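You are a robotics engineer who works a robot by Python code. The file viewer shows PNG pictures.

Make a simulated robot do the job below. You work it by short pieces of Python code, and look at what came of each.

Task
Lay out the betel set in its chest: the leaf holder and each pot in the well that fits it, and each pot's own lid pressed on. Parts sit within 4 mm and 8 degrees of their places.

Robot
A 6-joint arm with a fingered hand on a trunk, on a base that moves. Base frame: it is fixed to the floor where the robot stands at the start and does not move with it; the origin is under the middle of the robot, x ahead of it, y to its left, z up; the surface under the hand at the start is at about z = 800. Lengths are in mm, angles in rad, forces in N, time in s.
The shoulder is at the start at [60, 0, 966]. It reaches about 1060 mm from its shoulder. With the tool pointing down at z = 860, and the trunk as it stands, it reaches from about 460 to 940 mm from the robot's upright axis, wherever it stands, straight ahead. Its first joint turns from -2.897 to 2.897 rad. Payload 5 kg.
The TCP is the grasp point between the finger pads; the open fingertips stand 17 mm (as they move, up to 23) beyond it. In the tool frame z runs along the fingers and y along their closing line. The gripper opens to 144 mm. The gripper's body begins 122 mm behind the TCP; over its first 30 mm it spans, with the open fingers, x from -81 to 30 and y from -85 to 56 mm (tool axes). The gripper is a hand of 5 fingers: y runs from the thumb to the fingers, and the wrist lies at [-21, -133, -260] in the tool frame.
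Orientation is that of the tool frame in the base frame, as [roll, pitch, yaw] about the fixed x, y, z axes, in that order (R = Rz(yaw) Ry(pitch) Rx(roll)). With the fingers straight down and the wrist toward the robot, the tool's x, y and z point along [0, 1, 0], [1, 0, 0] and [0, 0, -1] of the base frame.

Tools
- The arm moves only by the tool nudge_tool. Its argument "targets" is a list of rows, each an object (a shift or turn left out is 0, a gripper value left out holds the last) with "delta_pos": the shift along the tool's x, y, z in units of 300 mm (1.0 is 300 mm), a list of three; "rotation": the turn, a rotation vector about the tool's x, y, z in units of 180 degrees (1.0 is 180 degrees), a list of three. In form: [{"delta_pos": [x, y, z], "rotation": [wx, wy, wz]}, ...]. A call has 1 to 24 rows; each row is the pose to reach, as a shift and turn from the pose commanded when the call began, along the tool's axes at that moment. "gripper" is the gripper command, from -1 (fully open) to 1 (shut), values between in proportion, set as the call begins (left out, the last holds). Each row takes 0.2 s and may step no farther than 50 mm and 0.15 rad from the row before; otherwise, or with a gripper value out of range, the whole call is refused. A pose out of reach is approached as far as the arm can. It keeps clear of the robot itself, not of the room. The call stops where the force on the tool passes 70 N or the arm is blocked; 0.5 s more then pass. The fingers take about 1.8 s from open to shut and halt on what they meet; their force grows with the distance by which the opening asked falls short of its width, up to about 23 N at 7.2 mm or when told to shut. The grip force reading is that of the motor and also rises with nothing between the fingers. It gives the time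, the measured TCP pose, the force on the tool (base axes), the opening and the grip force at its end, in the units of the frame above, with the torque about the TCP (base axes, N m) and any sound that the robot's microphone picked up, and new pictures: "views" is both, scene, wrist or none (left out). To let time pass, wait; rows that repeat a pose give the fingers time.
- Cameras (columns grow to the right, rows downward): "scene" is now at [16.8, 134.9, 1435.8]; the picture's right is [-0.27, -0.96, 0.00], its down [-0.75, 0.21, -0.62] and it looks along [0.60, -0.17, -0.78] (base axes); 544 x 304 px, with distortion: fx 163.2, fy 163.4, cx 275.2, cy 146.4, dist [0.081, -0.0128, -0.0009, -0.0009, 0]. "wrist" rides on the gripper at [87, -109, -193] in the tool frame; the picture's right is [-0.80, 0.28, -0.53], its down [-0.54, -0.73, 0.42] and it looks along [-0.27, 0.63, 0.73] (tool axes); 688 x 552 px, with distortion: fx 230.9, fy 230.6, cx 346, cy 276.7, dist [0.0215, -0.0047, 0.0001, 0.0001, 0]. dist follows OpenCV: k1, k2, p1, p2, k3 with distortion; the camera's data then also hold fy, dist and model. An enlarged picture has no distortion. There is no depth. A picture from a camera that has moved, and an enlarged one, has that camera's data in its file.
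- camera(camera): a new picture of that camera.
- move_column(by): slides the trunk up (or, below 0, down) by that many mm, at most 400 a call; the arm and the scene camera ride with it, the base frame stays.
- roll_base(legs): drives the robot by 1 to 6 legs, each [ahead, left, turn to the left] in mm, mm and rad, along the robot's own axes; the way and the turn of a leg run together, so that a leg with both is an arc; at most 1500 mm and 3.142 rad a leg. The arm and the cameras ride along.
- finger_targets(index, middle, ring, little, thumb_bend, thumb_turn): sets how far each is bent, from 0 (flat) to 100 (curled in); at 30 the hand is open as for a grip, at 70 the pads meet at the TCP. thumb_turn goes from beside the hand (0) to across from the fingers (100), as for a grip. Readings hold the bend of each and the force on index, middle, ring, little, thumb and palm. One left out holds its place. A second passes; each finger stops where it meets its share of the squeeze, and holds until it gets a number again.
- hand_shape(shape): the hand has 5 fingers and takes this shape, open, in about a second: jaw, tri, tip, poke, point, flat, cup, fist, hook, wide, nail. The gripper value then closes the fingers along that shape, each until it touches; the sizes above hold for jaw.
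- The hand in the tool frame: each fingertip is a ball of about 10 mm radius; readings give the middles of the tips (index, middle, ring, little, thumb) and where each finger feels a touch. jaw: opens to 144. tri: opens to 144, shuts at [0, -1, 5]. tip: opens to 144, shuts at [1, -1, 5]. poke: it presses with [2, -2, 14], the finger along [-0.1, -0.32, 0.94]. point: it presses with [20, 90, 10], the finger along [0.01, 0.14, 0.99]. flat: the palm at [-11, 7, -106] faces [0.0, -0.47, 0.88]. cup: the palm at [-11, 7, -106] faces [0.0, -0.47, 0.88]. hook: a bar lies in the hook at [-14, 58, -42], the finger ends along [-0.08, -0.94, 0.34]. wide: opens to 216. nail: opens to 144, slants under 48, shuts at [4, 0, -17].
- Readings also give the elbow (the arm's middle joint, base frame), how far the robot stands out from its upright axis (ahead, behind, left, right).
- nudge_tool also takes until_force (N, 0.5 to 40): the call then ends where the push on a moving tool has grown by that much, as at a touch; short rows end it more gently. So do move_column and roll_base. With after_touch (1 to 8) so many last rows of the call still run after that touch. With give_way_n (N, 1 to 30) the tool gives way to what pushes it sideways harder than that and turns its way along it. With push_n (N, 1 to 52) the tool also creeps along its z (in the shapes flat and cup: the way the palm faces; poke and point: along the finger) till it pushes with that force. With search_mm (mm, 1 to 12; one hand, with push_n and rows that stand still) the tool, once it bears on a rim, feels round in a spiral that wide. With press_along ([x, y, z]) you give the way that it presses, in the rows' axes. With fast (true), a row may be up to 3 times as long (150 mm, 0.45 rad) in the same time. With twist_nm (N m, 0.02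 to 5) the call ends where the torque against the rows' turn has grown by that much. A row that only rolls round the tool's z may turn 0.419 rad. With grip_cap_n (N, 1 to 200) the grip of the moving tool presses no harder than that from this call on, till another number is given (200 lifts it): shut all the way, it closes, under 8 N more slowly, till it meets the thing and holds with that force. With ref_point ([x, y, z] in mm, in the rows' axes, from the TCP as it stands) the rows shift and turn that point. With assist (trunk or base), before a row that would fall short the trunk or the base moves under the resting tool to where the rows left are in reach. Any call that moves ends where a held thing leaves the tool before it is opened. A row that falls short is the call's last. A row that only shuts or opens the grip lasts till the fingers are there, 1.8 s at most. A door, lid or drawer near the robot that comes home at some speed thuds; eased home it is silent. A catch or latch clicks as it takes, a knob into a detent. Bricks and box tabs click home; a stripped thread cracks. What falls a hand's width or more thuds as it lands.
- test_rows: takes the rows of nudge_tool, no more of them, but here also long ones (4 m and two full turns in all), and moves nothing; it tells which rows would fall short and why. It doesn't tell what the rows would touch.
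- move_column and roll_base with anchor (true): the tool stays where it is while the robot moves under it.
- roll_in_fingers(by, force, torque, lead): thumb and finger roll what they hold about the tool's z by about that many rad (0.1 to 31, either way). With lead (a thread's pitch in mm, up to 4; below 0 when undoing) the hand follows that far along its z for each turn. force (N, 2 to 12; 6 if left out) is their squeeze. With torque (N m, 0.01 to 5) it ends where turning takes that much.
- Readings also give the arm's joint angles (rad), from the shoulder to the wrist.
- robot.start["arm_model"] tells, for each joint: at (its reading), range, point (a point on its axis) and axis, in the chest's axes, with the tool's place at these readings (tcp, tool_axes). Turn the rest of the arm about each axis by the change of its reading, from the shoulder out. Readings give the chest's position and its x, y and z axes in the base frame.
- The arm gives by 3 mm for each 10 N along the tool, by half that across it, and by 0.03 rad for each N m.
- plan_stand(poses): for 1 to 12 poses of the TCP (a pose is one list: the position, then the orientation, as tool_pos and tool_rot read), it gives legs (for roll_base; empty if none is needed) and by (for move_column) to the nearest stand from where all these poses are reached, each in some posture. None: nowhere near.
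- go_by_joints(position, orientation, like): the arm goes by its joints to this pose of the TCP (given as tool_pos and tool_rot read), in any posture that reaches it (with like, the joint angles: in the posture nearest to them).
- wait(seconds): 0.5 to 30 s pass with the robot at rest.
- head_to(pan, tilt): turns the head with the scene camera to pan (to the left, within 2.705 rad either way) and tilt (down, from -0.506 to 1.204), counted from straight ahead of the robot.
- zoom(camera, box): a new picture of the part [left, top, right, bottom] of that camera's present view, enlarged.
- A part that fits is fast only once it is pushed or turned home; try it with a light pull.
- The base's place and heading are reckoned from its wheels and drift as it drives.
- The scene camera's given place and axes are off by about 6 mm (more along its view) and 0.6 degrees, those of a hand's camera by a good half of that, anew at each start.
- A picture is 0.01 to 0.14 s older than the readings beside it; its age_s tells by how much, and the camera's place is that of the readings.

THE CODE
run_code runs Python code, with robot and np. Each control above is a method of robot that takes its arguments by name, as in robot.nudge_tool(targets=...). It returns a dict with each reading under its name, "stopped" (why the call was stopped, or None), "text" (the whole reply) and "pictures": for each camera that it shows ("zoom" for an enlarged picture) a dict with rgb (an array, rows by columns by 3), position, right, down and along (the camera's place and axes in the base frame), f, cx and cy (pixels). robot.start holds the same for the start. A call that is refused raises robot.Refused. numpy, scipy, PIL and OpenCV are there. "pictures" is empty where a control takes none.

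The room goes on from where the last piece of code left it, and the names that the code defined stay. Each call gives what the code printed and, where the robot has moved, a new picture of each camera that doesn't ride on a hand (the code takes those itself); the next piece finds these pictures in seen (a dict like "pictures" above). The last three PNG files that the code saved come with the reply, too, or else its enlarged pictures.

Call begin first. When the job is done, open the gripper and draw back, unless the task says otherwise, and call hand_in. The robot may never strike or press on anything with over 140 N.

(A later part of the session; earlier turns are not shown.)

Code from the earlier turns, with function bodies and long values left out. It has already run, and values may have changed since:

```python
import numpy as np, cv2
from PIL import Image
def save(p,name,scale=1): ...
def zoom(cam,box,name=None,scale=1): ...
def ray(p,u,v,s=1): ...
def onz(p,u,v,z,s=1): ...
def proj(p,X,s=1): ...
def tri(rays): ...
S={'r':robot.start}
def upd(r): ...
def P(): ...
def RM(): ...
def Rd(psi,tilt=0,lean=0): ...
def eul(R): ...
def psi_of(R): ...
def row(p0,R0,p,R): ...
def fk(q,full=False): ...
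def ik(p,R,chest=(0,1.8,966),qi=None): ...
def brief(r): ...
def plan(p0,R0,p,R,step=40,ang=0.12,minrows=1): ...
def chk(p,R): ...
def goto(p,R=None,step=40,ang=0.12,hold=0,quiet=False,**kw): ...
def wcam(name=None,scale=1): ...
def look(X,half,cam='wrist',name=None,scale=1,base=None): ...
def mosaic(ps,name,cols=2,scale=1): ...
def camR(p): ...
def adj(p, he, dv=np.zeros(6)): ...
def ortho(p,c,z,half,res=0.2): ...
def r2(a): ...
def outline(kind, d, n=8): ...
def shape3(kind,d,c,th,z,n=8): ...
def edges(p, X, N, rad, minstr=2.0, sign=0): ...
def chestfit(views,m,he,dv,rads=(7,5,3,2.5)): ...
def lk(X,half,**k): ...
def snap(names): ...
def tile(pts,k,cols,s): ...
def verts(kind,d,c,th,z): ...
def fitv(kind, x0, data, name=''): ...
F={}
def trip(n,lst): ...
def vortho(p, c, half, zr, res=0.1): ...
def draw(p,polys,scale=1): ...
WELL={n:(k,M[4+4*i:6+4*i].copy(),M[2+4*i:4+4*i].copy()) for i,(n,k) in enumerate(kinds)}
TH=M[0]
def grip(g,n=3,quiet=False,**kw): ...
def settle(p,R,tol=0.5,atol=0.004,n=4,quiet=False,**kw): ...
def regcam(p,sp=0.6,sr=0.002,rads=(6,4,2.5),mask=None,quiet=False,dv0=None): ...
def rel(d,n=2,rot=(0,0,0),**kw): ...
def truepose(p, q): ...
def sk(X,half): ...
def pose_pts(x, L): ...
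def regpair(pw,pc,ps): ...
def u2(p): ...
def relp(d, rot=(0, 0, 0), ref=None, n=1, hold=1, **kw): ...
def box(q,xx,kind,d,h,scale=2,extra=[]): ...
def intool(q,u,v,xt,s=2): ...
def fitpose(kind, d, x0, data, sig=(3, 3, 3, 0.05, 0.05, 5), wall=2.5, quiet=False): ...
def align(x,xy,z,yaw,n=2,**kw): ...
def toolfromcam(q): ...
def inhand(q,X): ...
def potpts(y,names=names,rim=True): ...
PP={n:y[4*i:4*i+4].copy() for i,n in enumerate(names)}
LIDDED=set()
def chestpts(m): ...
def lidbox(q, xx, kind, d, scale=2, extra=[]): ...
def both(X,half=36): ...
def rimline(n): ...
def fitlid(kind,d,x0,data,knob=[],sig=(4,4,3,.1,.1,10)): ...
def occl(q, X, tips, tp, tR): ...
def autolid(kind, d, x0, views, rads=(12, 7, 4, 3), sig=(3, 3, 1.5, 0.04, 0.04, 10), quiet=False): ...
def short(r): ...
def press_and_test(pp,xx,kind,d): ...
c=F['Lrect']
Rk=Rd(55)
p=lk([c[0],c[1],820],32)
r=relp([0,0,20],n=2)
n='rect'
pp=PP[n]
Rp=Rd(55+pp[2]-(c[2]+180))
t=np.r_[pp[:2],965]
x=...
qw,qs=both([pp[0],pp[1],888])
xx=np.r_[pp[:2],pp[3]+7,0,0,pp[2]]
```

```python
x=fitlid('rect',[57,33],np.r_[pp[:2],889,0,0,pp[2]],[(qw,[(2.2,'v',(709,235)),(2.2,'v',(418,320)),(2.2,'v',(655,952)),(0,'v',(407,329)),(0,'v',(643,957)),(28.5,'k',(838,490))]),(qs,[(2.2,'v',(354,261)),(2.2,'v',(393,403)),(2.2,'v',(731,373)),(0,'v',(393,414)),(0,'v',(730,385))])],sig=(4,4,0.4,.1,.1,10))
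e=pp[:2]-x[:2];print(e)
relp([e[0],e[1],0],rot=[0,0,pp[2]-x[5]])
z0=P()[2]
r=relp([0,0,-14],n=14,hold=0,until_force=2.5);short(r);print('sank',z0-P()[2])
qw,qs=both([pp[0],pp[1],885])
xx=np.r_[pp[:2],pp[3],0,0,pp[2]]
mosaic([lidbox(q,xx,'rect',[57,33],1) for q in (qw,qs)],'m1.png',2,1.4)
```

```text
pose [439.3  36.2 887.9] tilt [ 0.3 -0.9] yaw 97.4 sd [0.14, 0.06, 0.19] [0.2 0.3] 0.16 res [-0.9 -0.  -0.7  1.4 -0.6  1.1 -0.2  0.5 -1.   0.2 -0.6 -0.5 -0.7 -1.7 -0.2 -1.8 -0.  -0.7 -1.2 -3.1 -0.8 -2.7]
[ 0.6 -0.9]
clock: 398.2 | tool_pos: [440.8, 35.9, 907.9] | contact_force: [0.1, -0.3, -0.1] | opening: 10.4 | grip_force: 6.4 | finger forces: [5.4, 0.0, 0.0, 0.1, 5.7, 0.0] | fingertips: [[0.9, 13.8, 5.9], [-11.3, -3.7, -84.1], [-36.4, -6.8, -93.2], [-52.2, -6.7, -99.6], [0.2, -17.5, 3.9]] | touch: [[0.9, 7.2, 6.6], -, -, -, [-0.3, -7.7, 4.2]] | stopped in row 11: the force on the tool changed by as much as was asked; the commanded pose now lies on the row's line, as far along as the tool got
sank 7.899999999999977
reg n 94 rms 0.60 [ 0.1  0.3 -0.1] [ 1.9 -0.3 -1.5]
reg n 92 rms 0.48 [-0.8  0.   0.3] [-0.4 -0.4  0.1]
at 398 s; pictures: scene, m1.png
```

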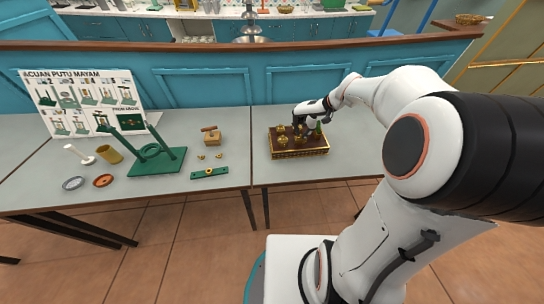

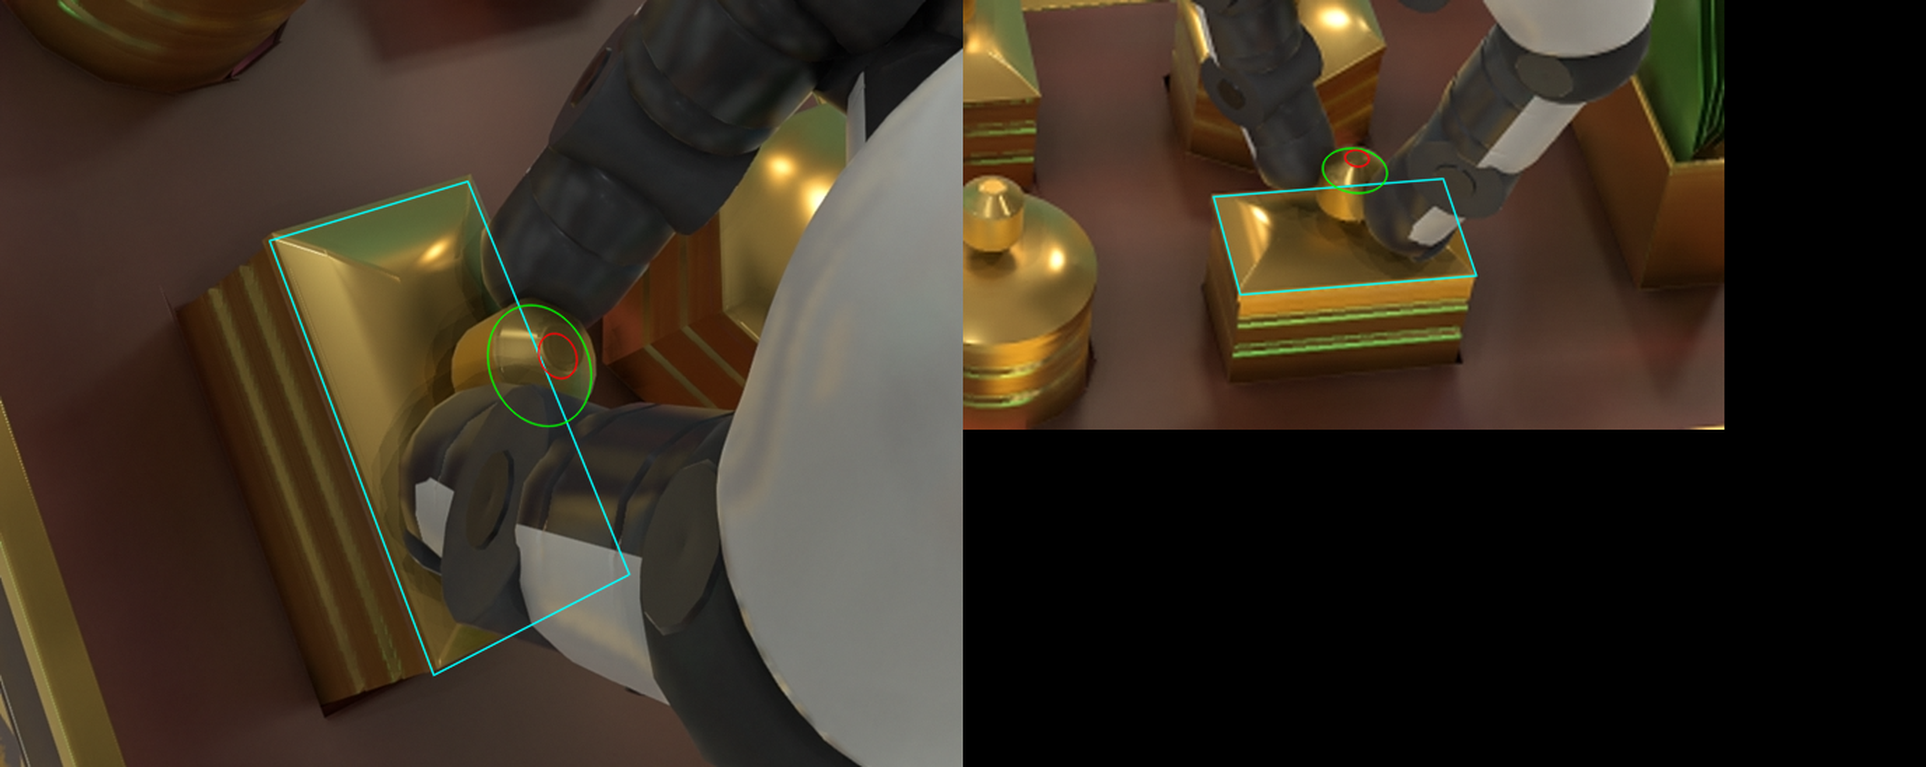

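```python
ok=press_and_test(pp,xx,'rect',[57,33])
```

```text
clock: 401.2 | tool_pos: [440.4, 36.4, 905.2] | contact_force: [-1.4, -0.4, 14.6] | mean force: [-1.23, -0.68, 12.36] | opening: 9.7 | grip_force: 18.3 | finger forces: [19.8, 0.0, 0.1, 0.0, 20.1, 0.0] | fingertips: [[2.3, 13.1, 6.0], [-12.5, -2.2, -84.8], [-35.8, -5.1, -93.5], [-53.4, -7.5, -100.1], [0.6, -16.4, 4.4]] | touch: [[1.6, 7.2, 5.0], -, -, -, [1.8, -7.8, 3.5]] | heard: snap
clock: 403.1 | tool_pos: [440.9, 35.3, 910.6] | contact_force: [0.0, -0.4, -1.5] | mean force: [-0.23, -0.14, -1.96] | opening: 9.0 | grip_force: 18.7 | finger forces: [17.2, 0.1, 0.0, 0.0, 17.2, 0.1] | fingertips: [[1.2, 13.9, 5.4], [-12.5, -2.2, -84.8], [-35.8, -5.1, -93.5], [-53.4, -7.5, -100.1], [0.6, -16.4, 4.4]] | touch: [[0.1, 6.4, 6.5], -, -, -, [1.3, -7.5, 3.9]]
clock: 404.9 | tool_pos: [440.1, 36.4, 907.5] | contact_force: [0.2, -1.1, -0.6] | opening: 9.1 | grip_force: 17.9 | finger forces: [17.2, 0.0, 0.0, 0.1, 17.5, 0.1] | fingertips: [[1.2, 13.9, 5.4], [-12.5, -2.2, -84.8], [-35.8, -5.1, -93.5], [-53.4, -7.5, -100.1], [0.6, -16.4, 4.4]] | touch: [[0.6, 7.8, 6.0], -, -, -, [0.7, -8.5, 4.3]] | stopped in row 6: the force on the tool changed by as much as was asked; the commanded pose now lies on the row's line, as far along as the tool got
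clock: 405.5 | tool_pos: [440.2, 36.5, 907.3] | contact_force: [-0.9, -1.3, 1.9] | mean force: [-0.45, -0.83, 1.98] | opening: 9.1 | grip_force: 17.9 | finger forces: [17.0, 0.0, 0.0, 0.0, 17.7, 0.0] | fingertips: [[1.2, 13.9, 5.4], [-12.5, -2.2, -84.8], [-35.8, -5.1, -93.5], [-53.4, -7.5, -100.1], [0.6, -16.4, 4.4]] | touch: [[1.6, 7.6, 5.6], -, -, -, [1.0, -8.1, 3.9]]
at 406 s; pictures: scene, m1.png
```

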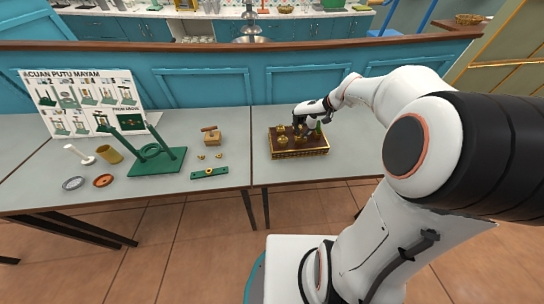

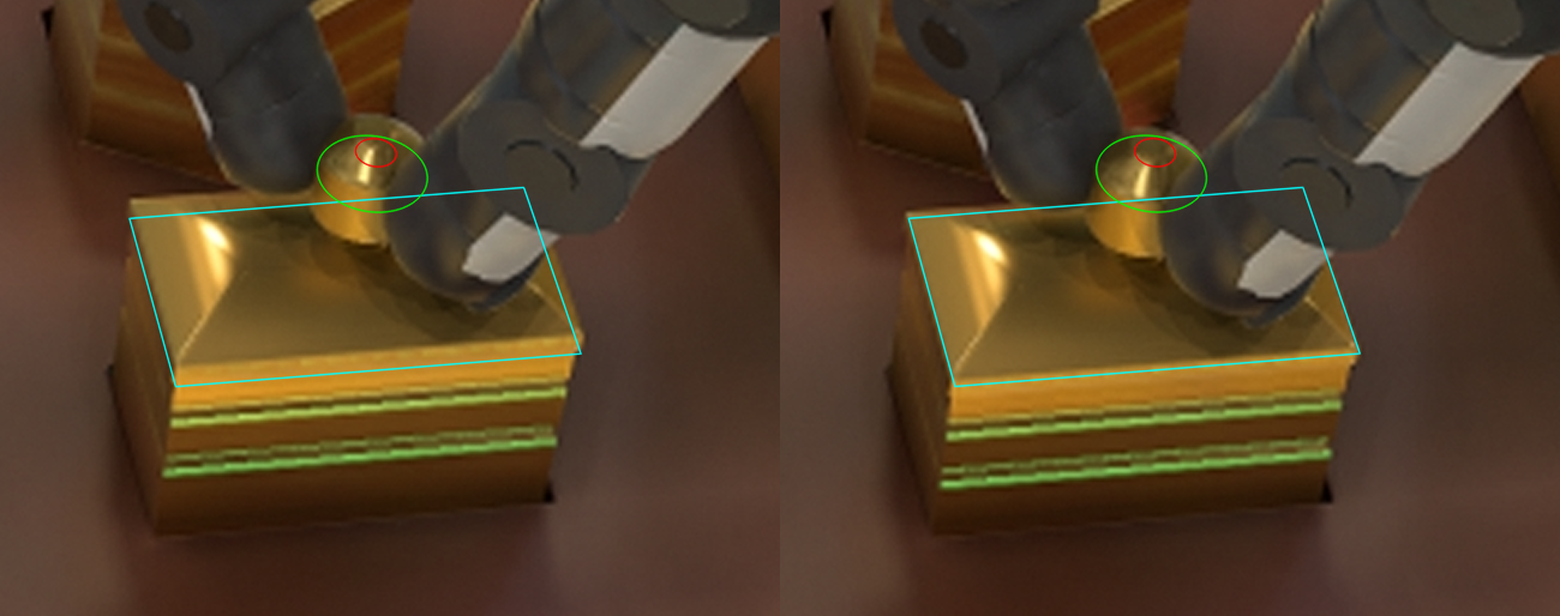

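```python
grip(0.5,4)
r=relp([0,0,120],n=6);brief(r)
LIDDED.add('rect')
upd(robot.hand_shape(shape='jaw'));grip(-1,4,quiet=True)
FV=[]
for p,a in (([470,-10,1040],60),([460,40,1040],-70),([400,-120,1040],0)):
    goto(p,Rd(a),quiet=True,hold=1);q=lk([478,40,880],[90,135,20]);FV.append(regcam(q,1,0.003)[0])
q=sk([478,40,880],[90,135,20]);FV.append(regcam(q,1,0.003)[0])
LID={'sq':('rect',[43,43],TH),'rect':('rect',[57,33],TH+90),'hex':('hex',[48],TH),'round':('round',[51],0)}
for n,(k,d,th) in LID.items():
    x=autolid(k,d,np.r_[WELL[n][2],879.4,0,0,th],FV,rads=(5,4,3),quiet=True)
    print(n,'off',x[:2]-WELL[n][2],'dz %.1f'%(x[2]-879.4),'tilt',np.degrees(x[3:5]),'dyaw %.1f'%(x[5]-th))
pl=[(verts(k,d,WELL[n][2],th,881.6),(0,255,255)) for n,(k,d,th) in LID.items()]+[(verts('rect',[73,23.7],WELL['leaf'][2],TH,892.5),(0,255,255))]
mosaic([draw(q,pl) for q in FV],'m1.png',2,1.3)
brief(S['r'])
```

```text
g 0.5 open 35.9 gf 0.1 ff [0.0, 0.0, 0.1, 0.0, 0.0, 0.0] tips [[0.1, 28.5, 5.5], [-12.4, -5.9, -66.8], [-35.0, -9.8, -78.5], [-51.5, -12.4, -89.1], [-0.1, -30.1, 4.0]] F [-1.1, 0.1, -0.1] None
t 409.3 pos [440.2, 36.4, 1028.0] psi 50.7 z [0.018, 0.014, -1.0] F [-0.3, -0.1, 0.4] T [0.0, 0.03, 0.02] open 35.8 gf 0.0 ff [0.0, 0.0, 0.0, 0.1, 0.0, 0.0] stop None {}
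reg n 86 rms 0.32 [-0.5 -0.   0.9] [ 1.4 -1.2 -0.3]
reg n 91 rms 0.50 [-0.7 -1.4 -1. ] [-0.6  3.  -1.5]
reg n 95 rms 0.25 [0.9 0.3 0. ] [ 0.9 -1.7 -0. ]
reg n 66 rms 0.35 [-0.3  0.1  0. ] [ 0.1 -0.3 -0.5]
sq off [-0.3 -0.1] dz 2.2 tilt [-2.7  1.2] dyaw -1.0
rect off [0.4 0.5] dz 1.9 tilt [0.8 2.3] dyaw -0.3
hex off [-0.1 -0.9] dz 1.8 tilt [-0.1  2.5] dyaw 0.9
round off [0.1 0.5] dz 2.0 tilt [0.  1.4] dyaw -0.0
t 419.1 pos [399.9, -118.5, 1041.1] psi 0.4 z [-0.003, 0.005, -1.0] F [-0.8, 0.4, -0.3] T [0.01, -0.01, 0.01] open 142.9 gf 0.1 ff [0.1, 0.1, 0.1, 0.0, 0.1, 0.0] stop None {}
at 419 s; pictures: scene, m1.png
```

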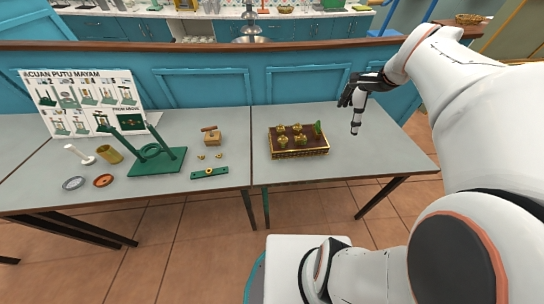

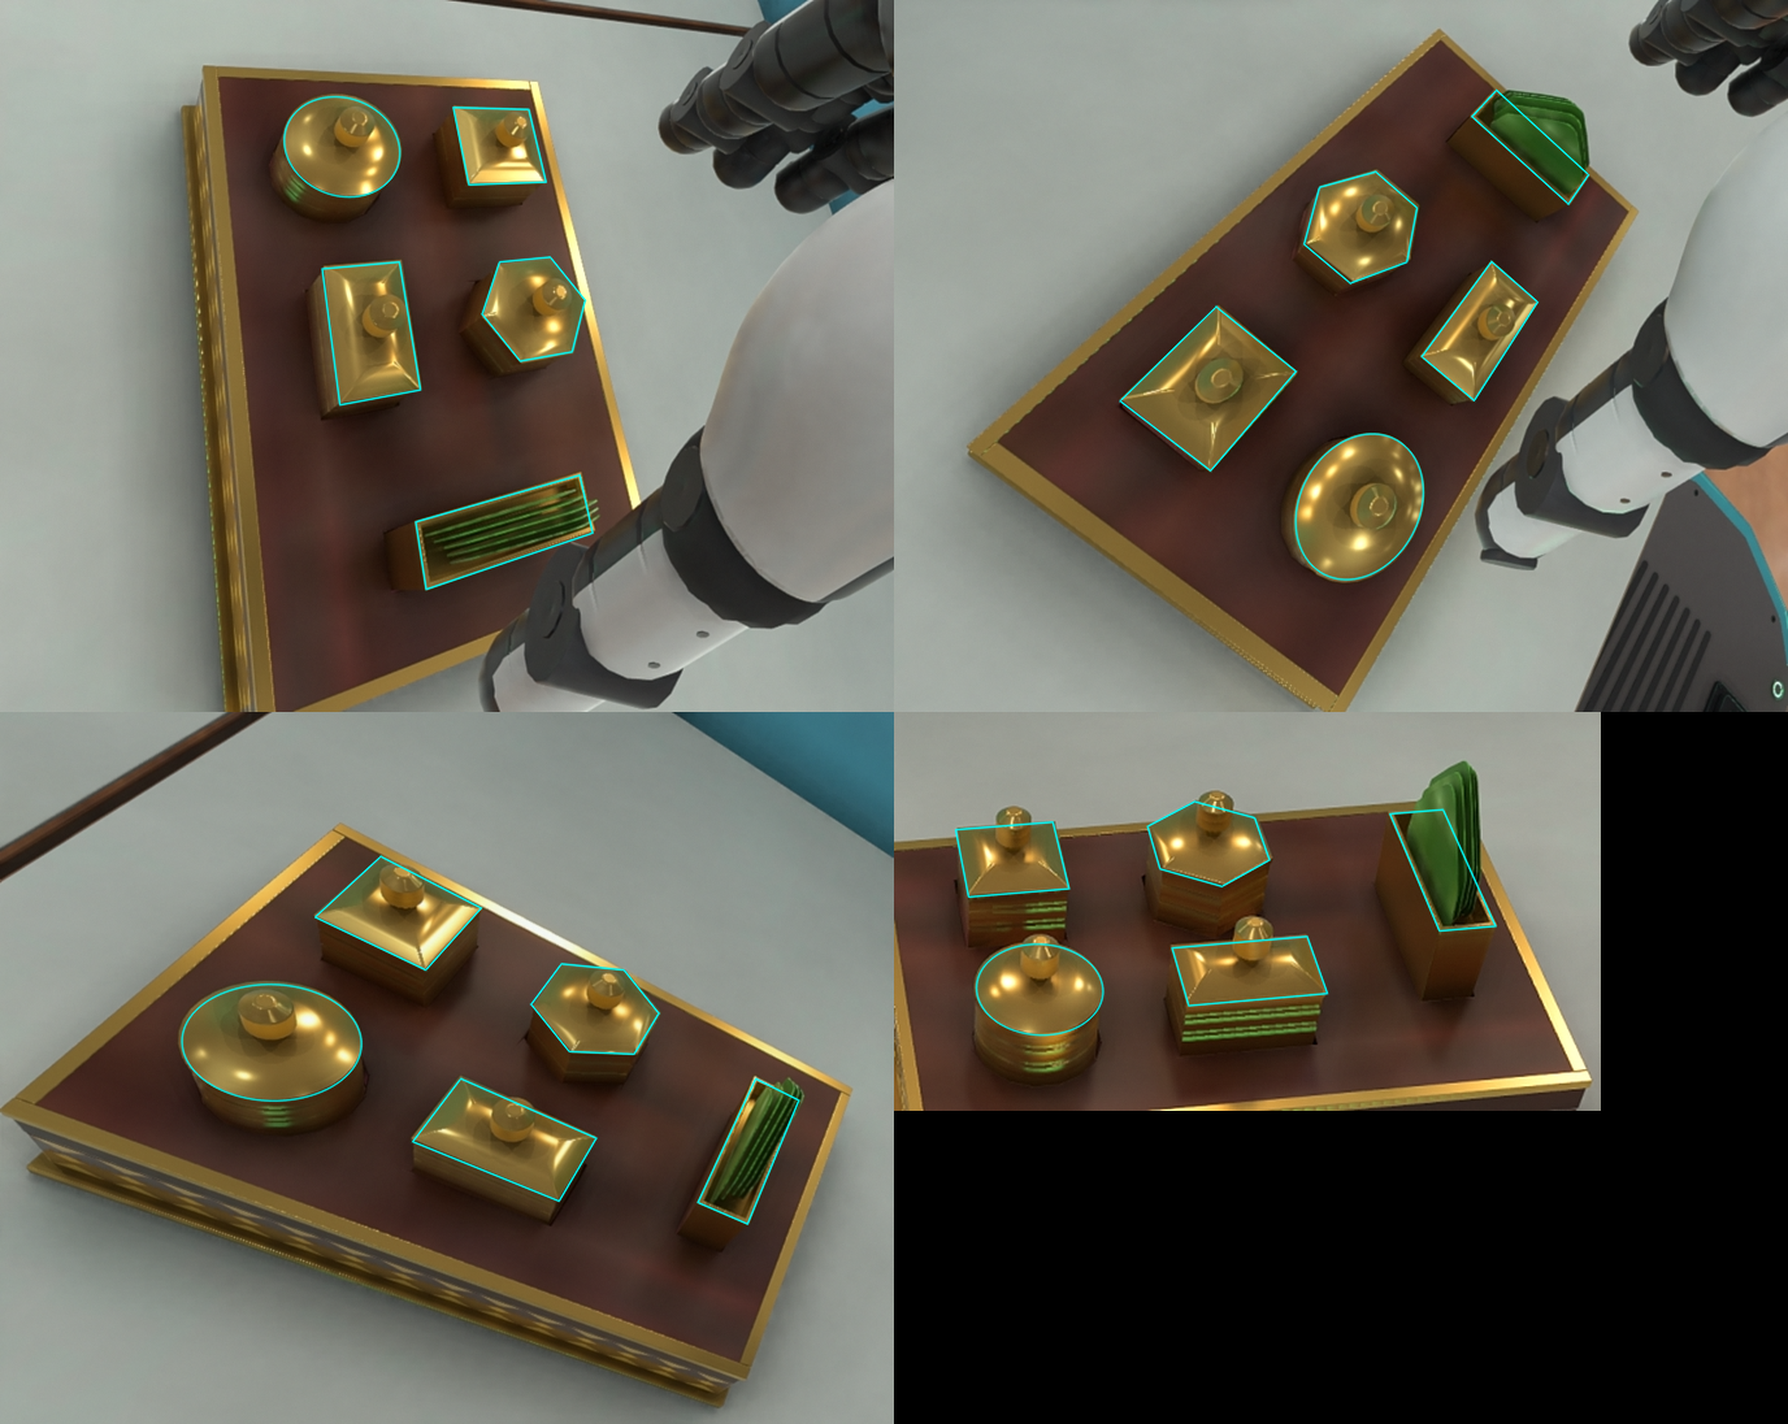

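Request:
hand_in()

```text
Handed in.
```

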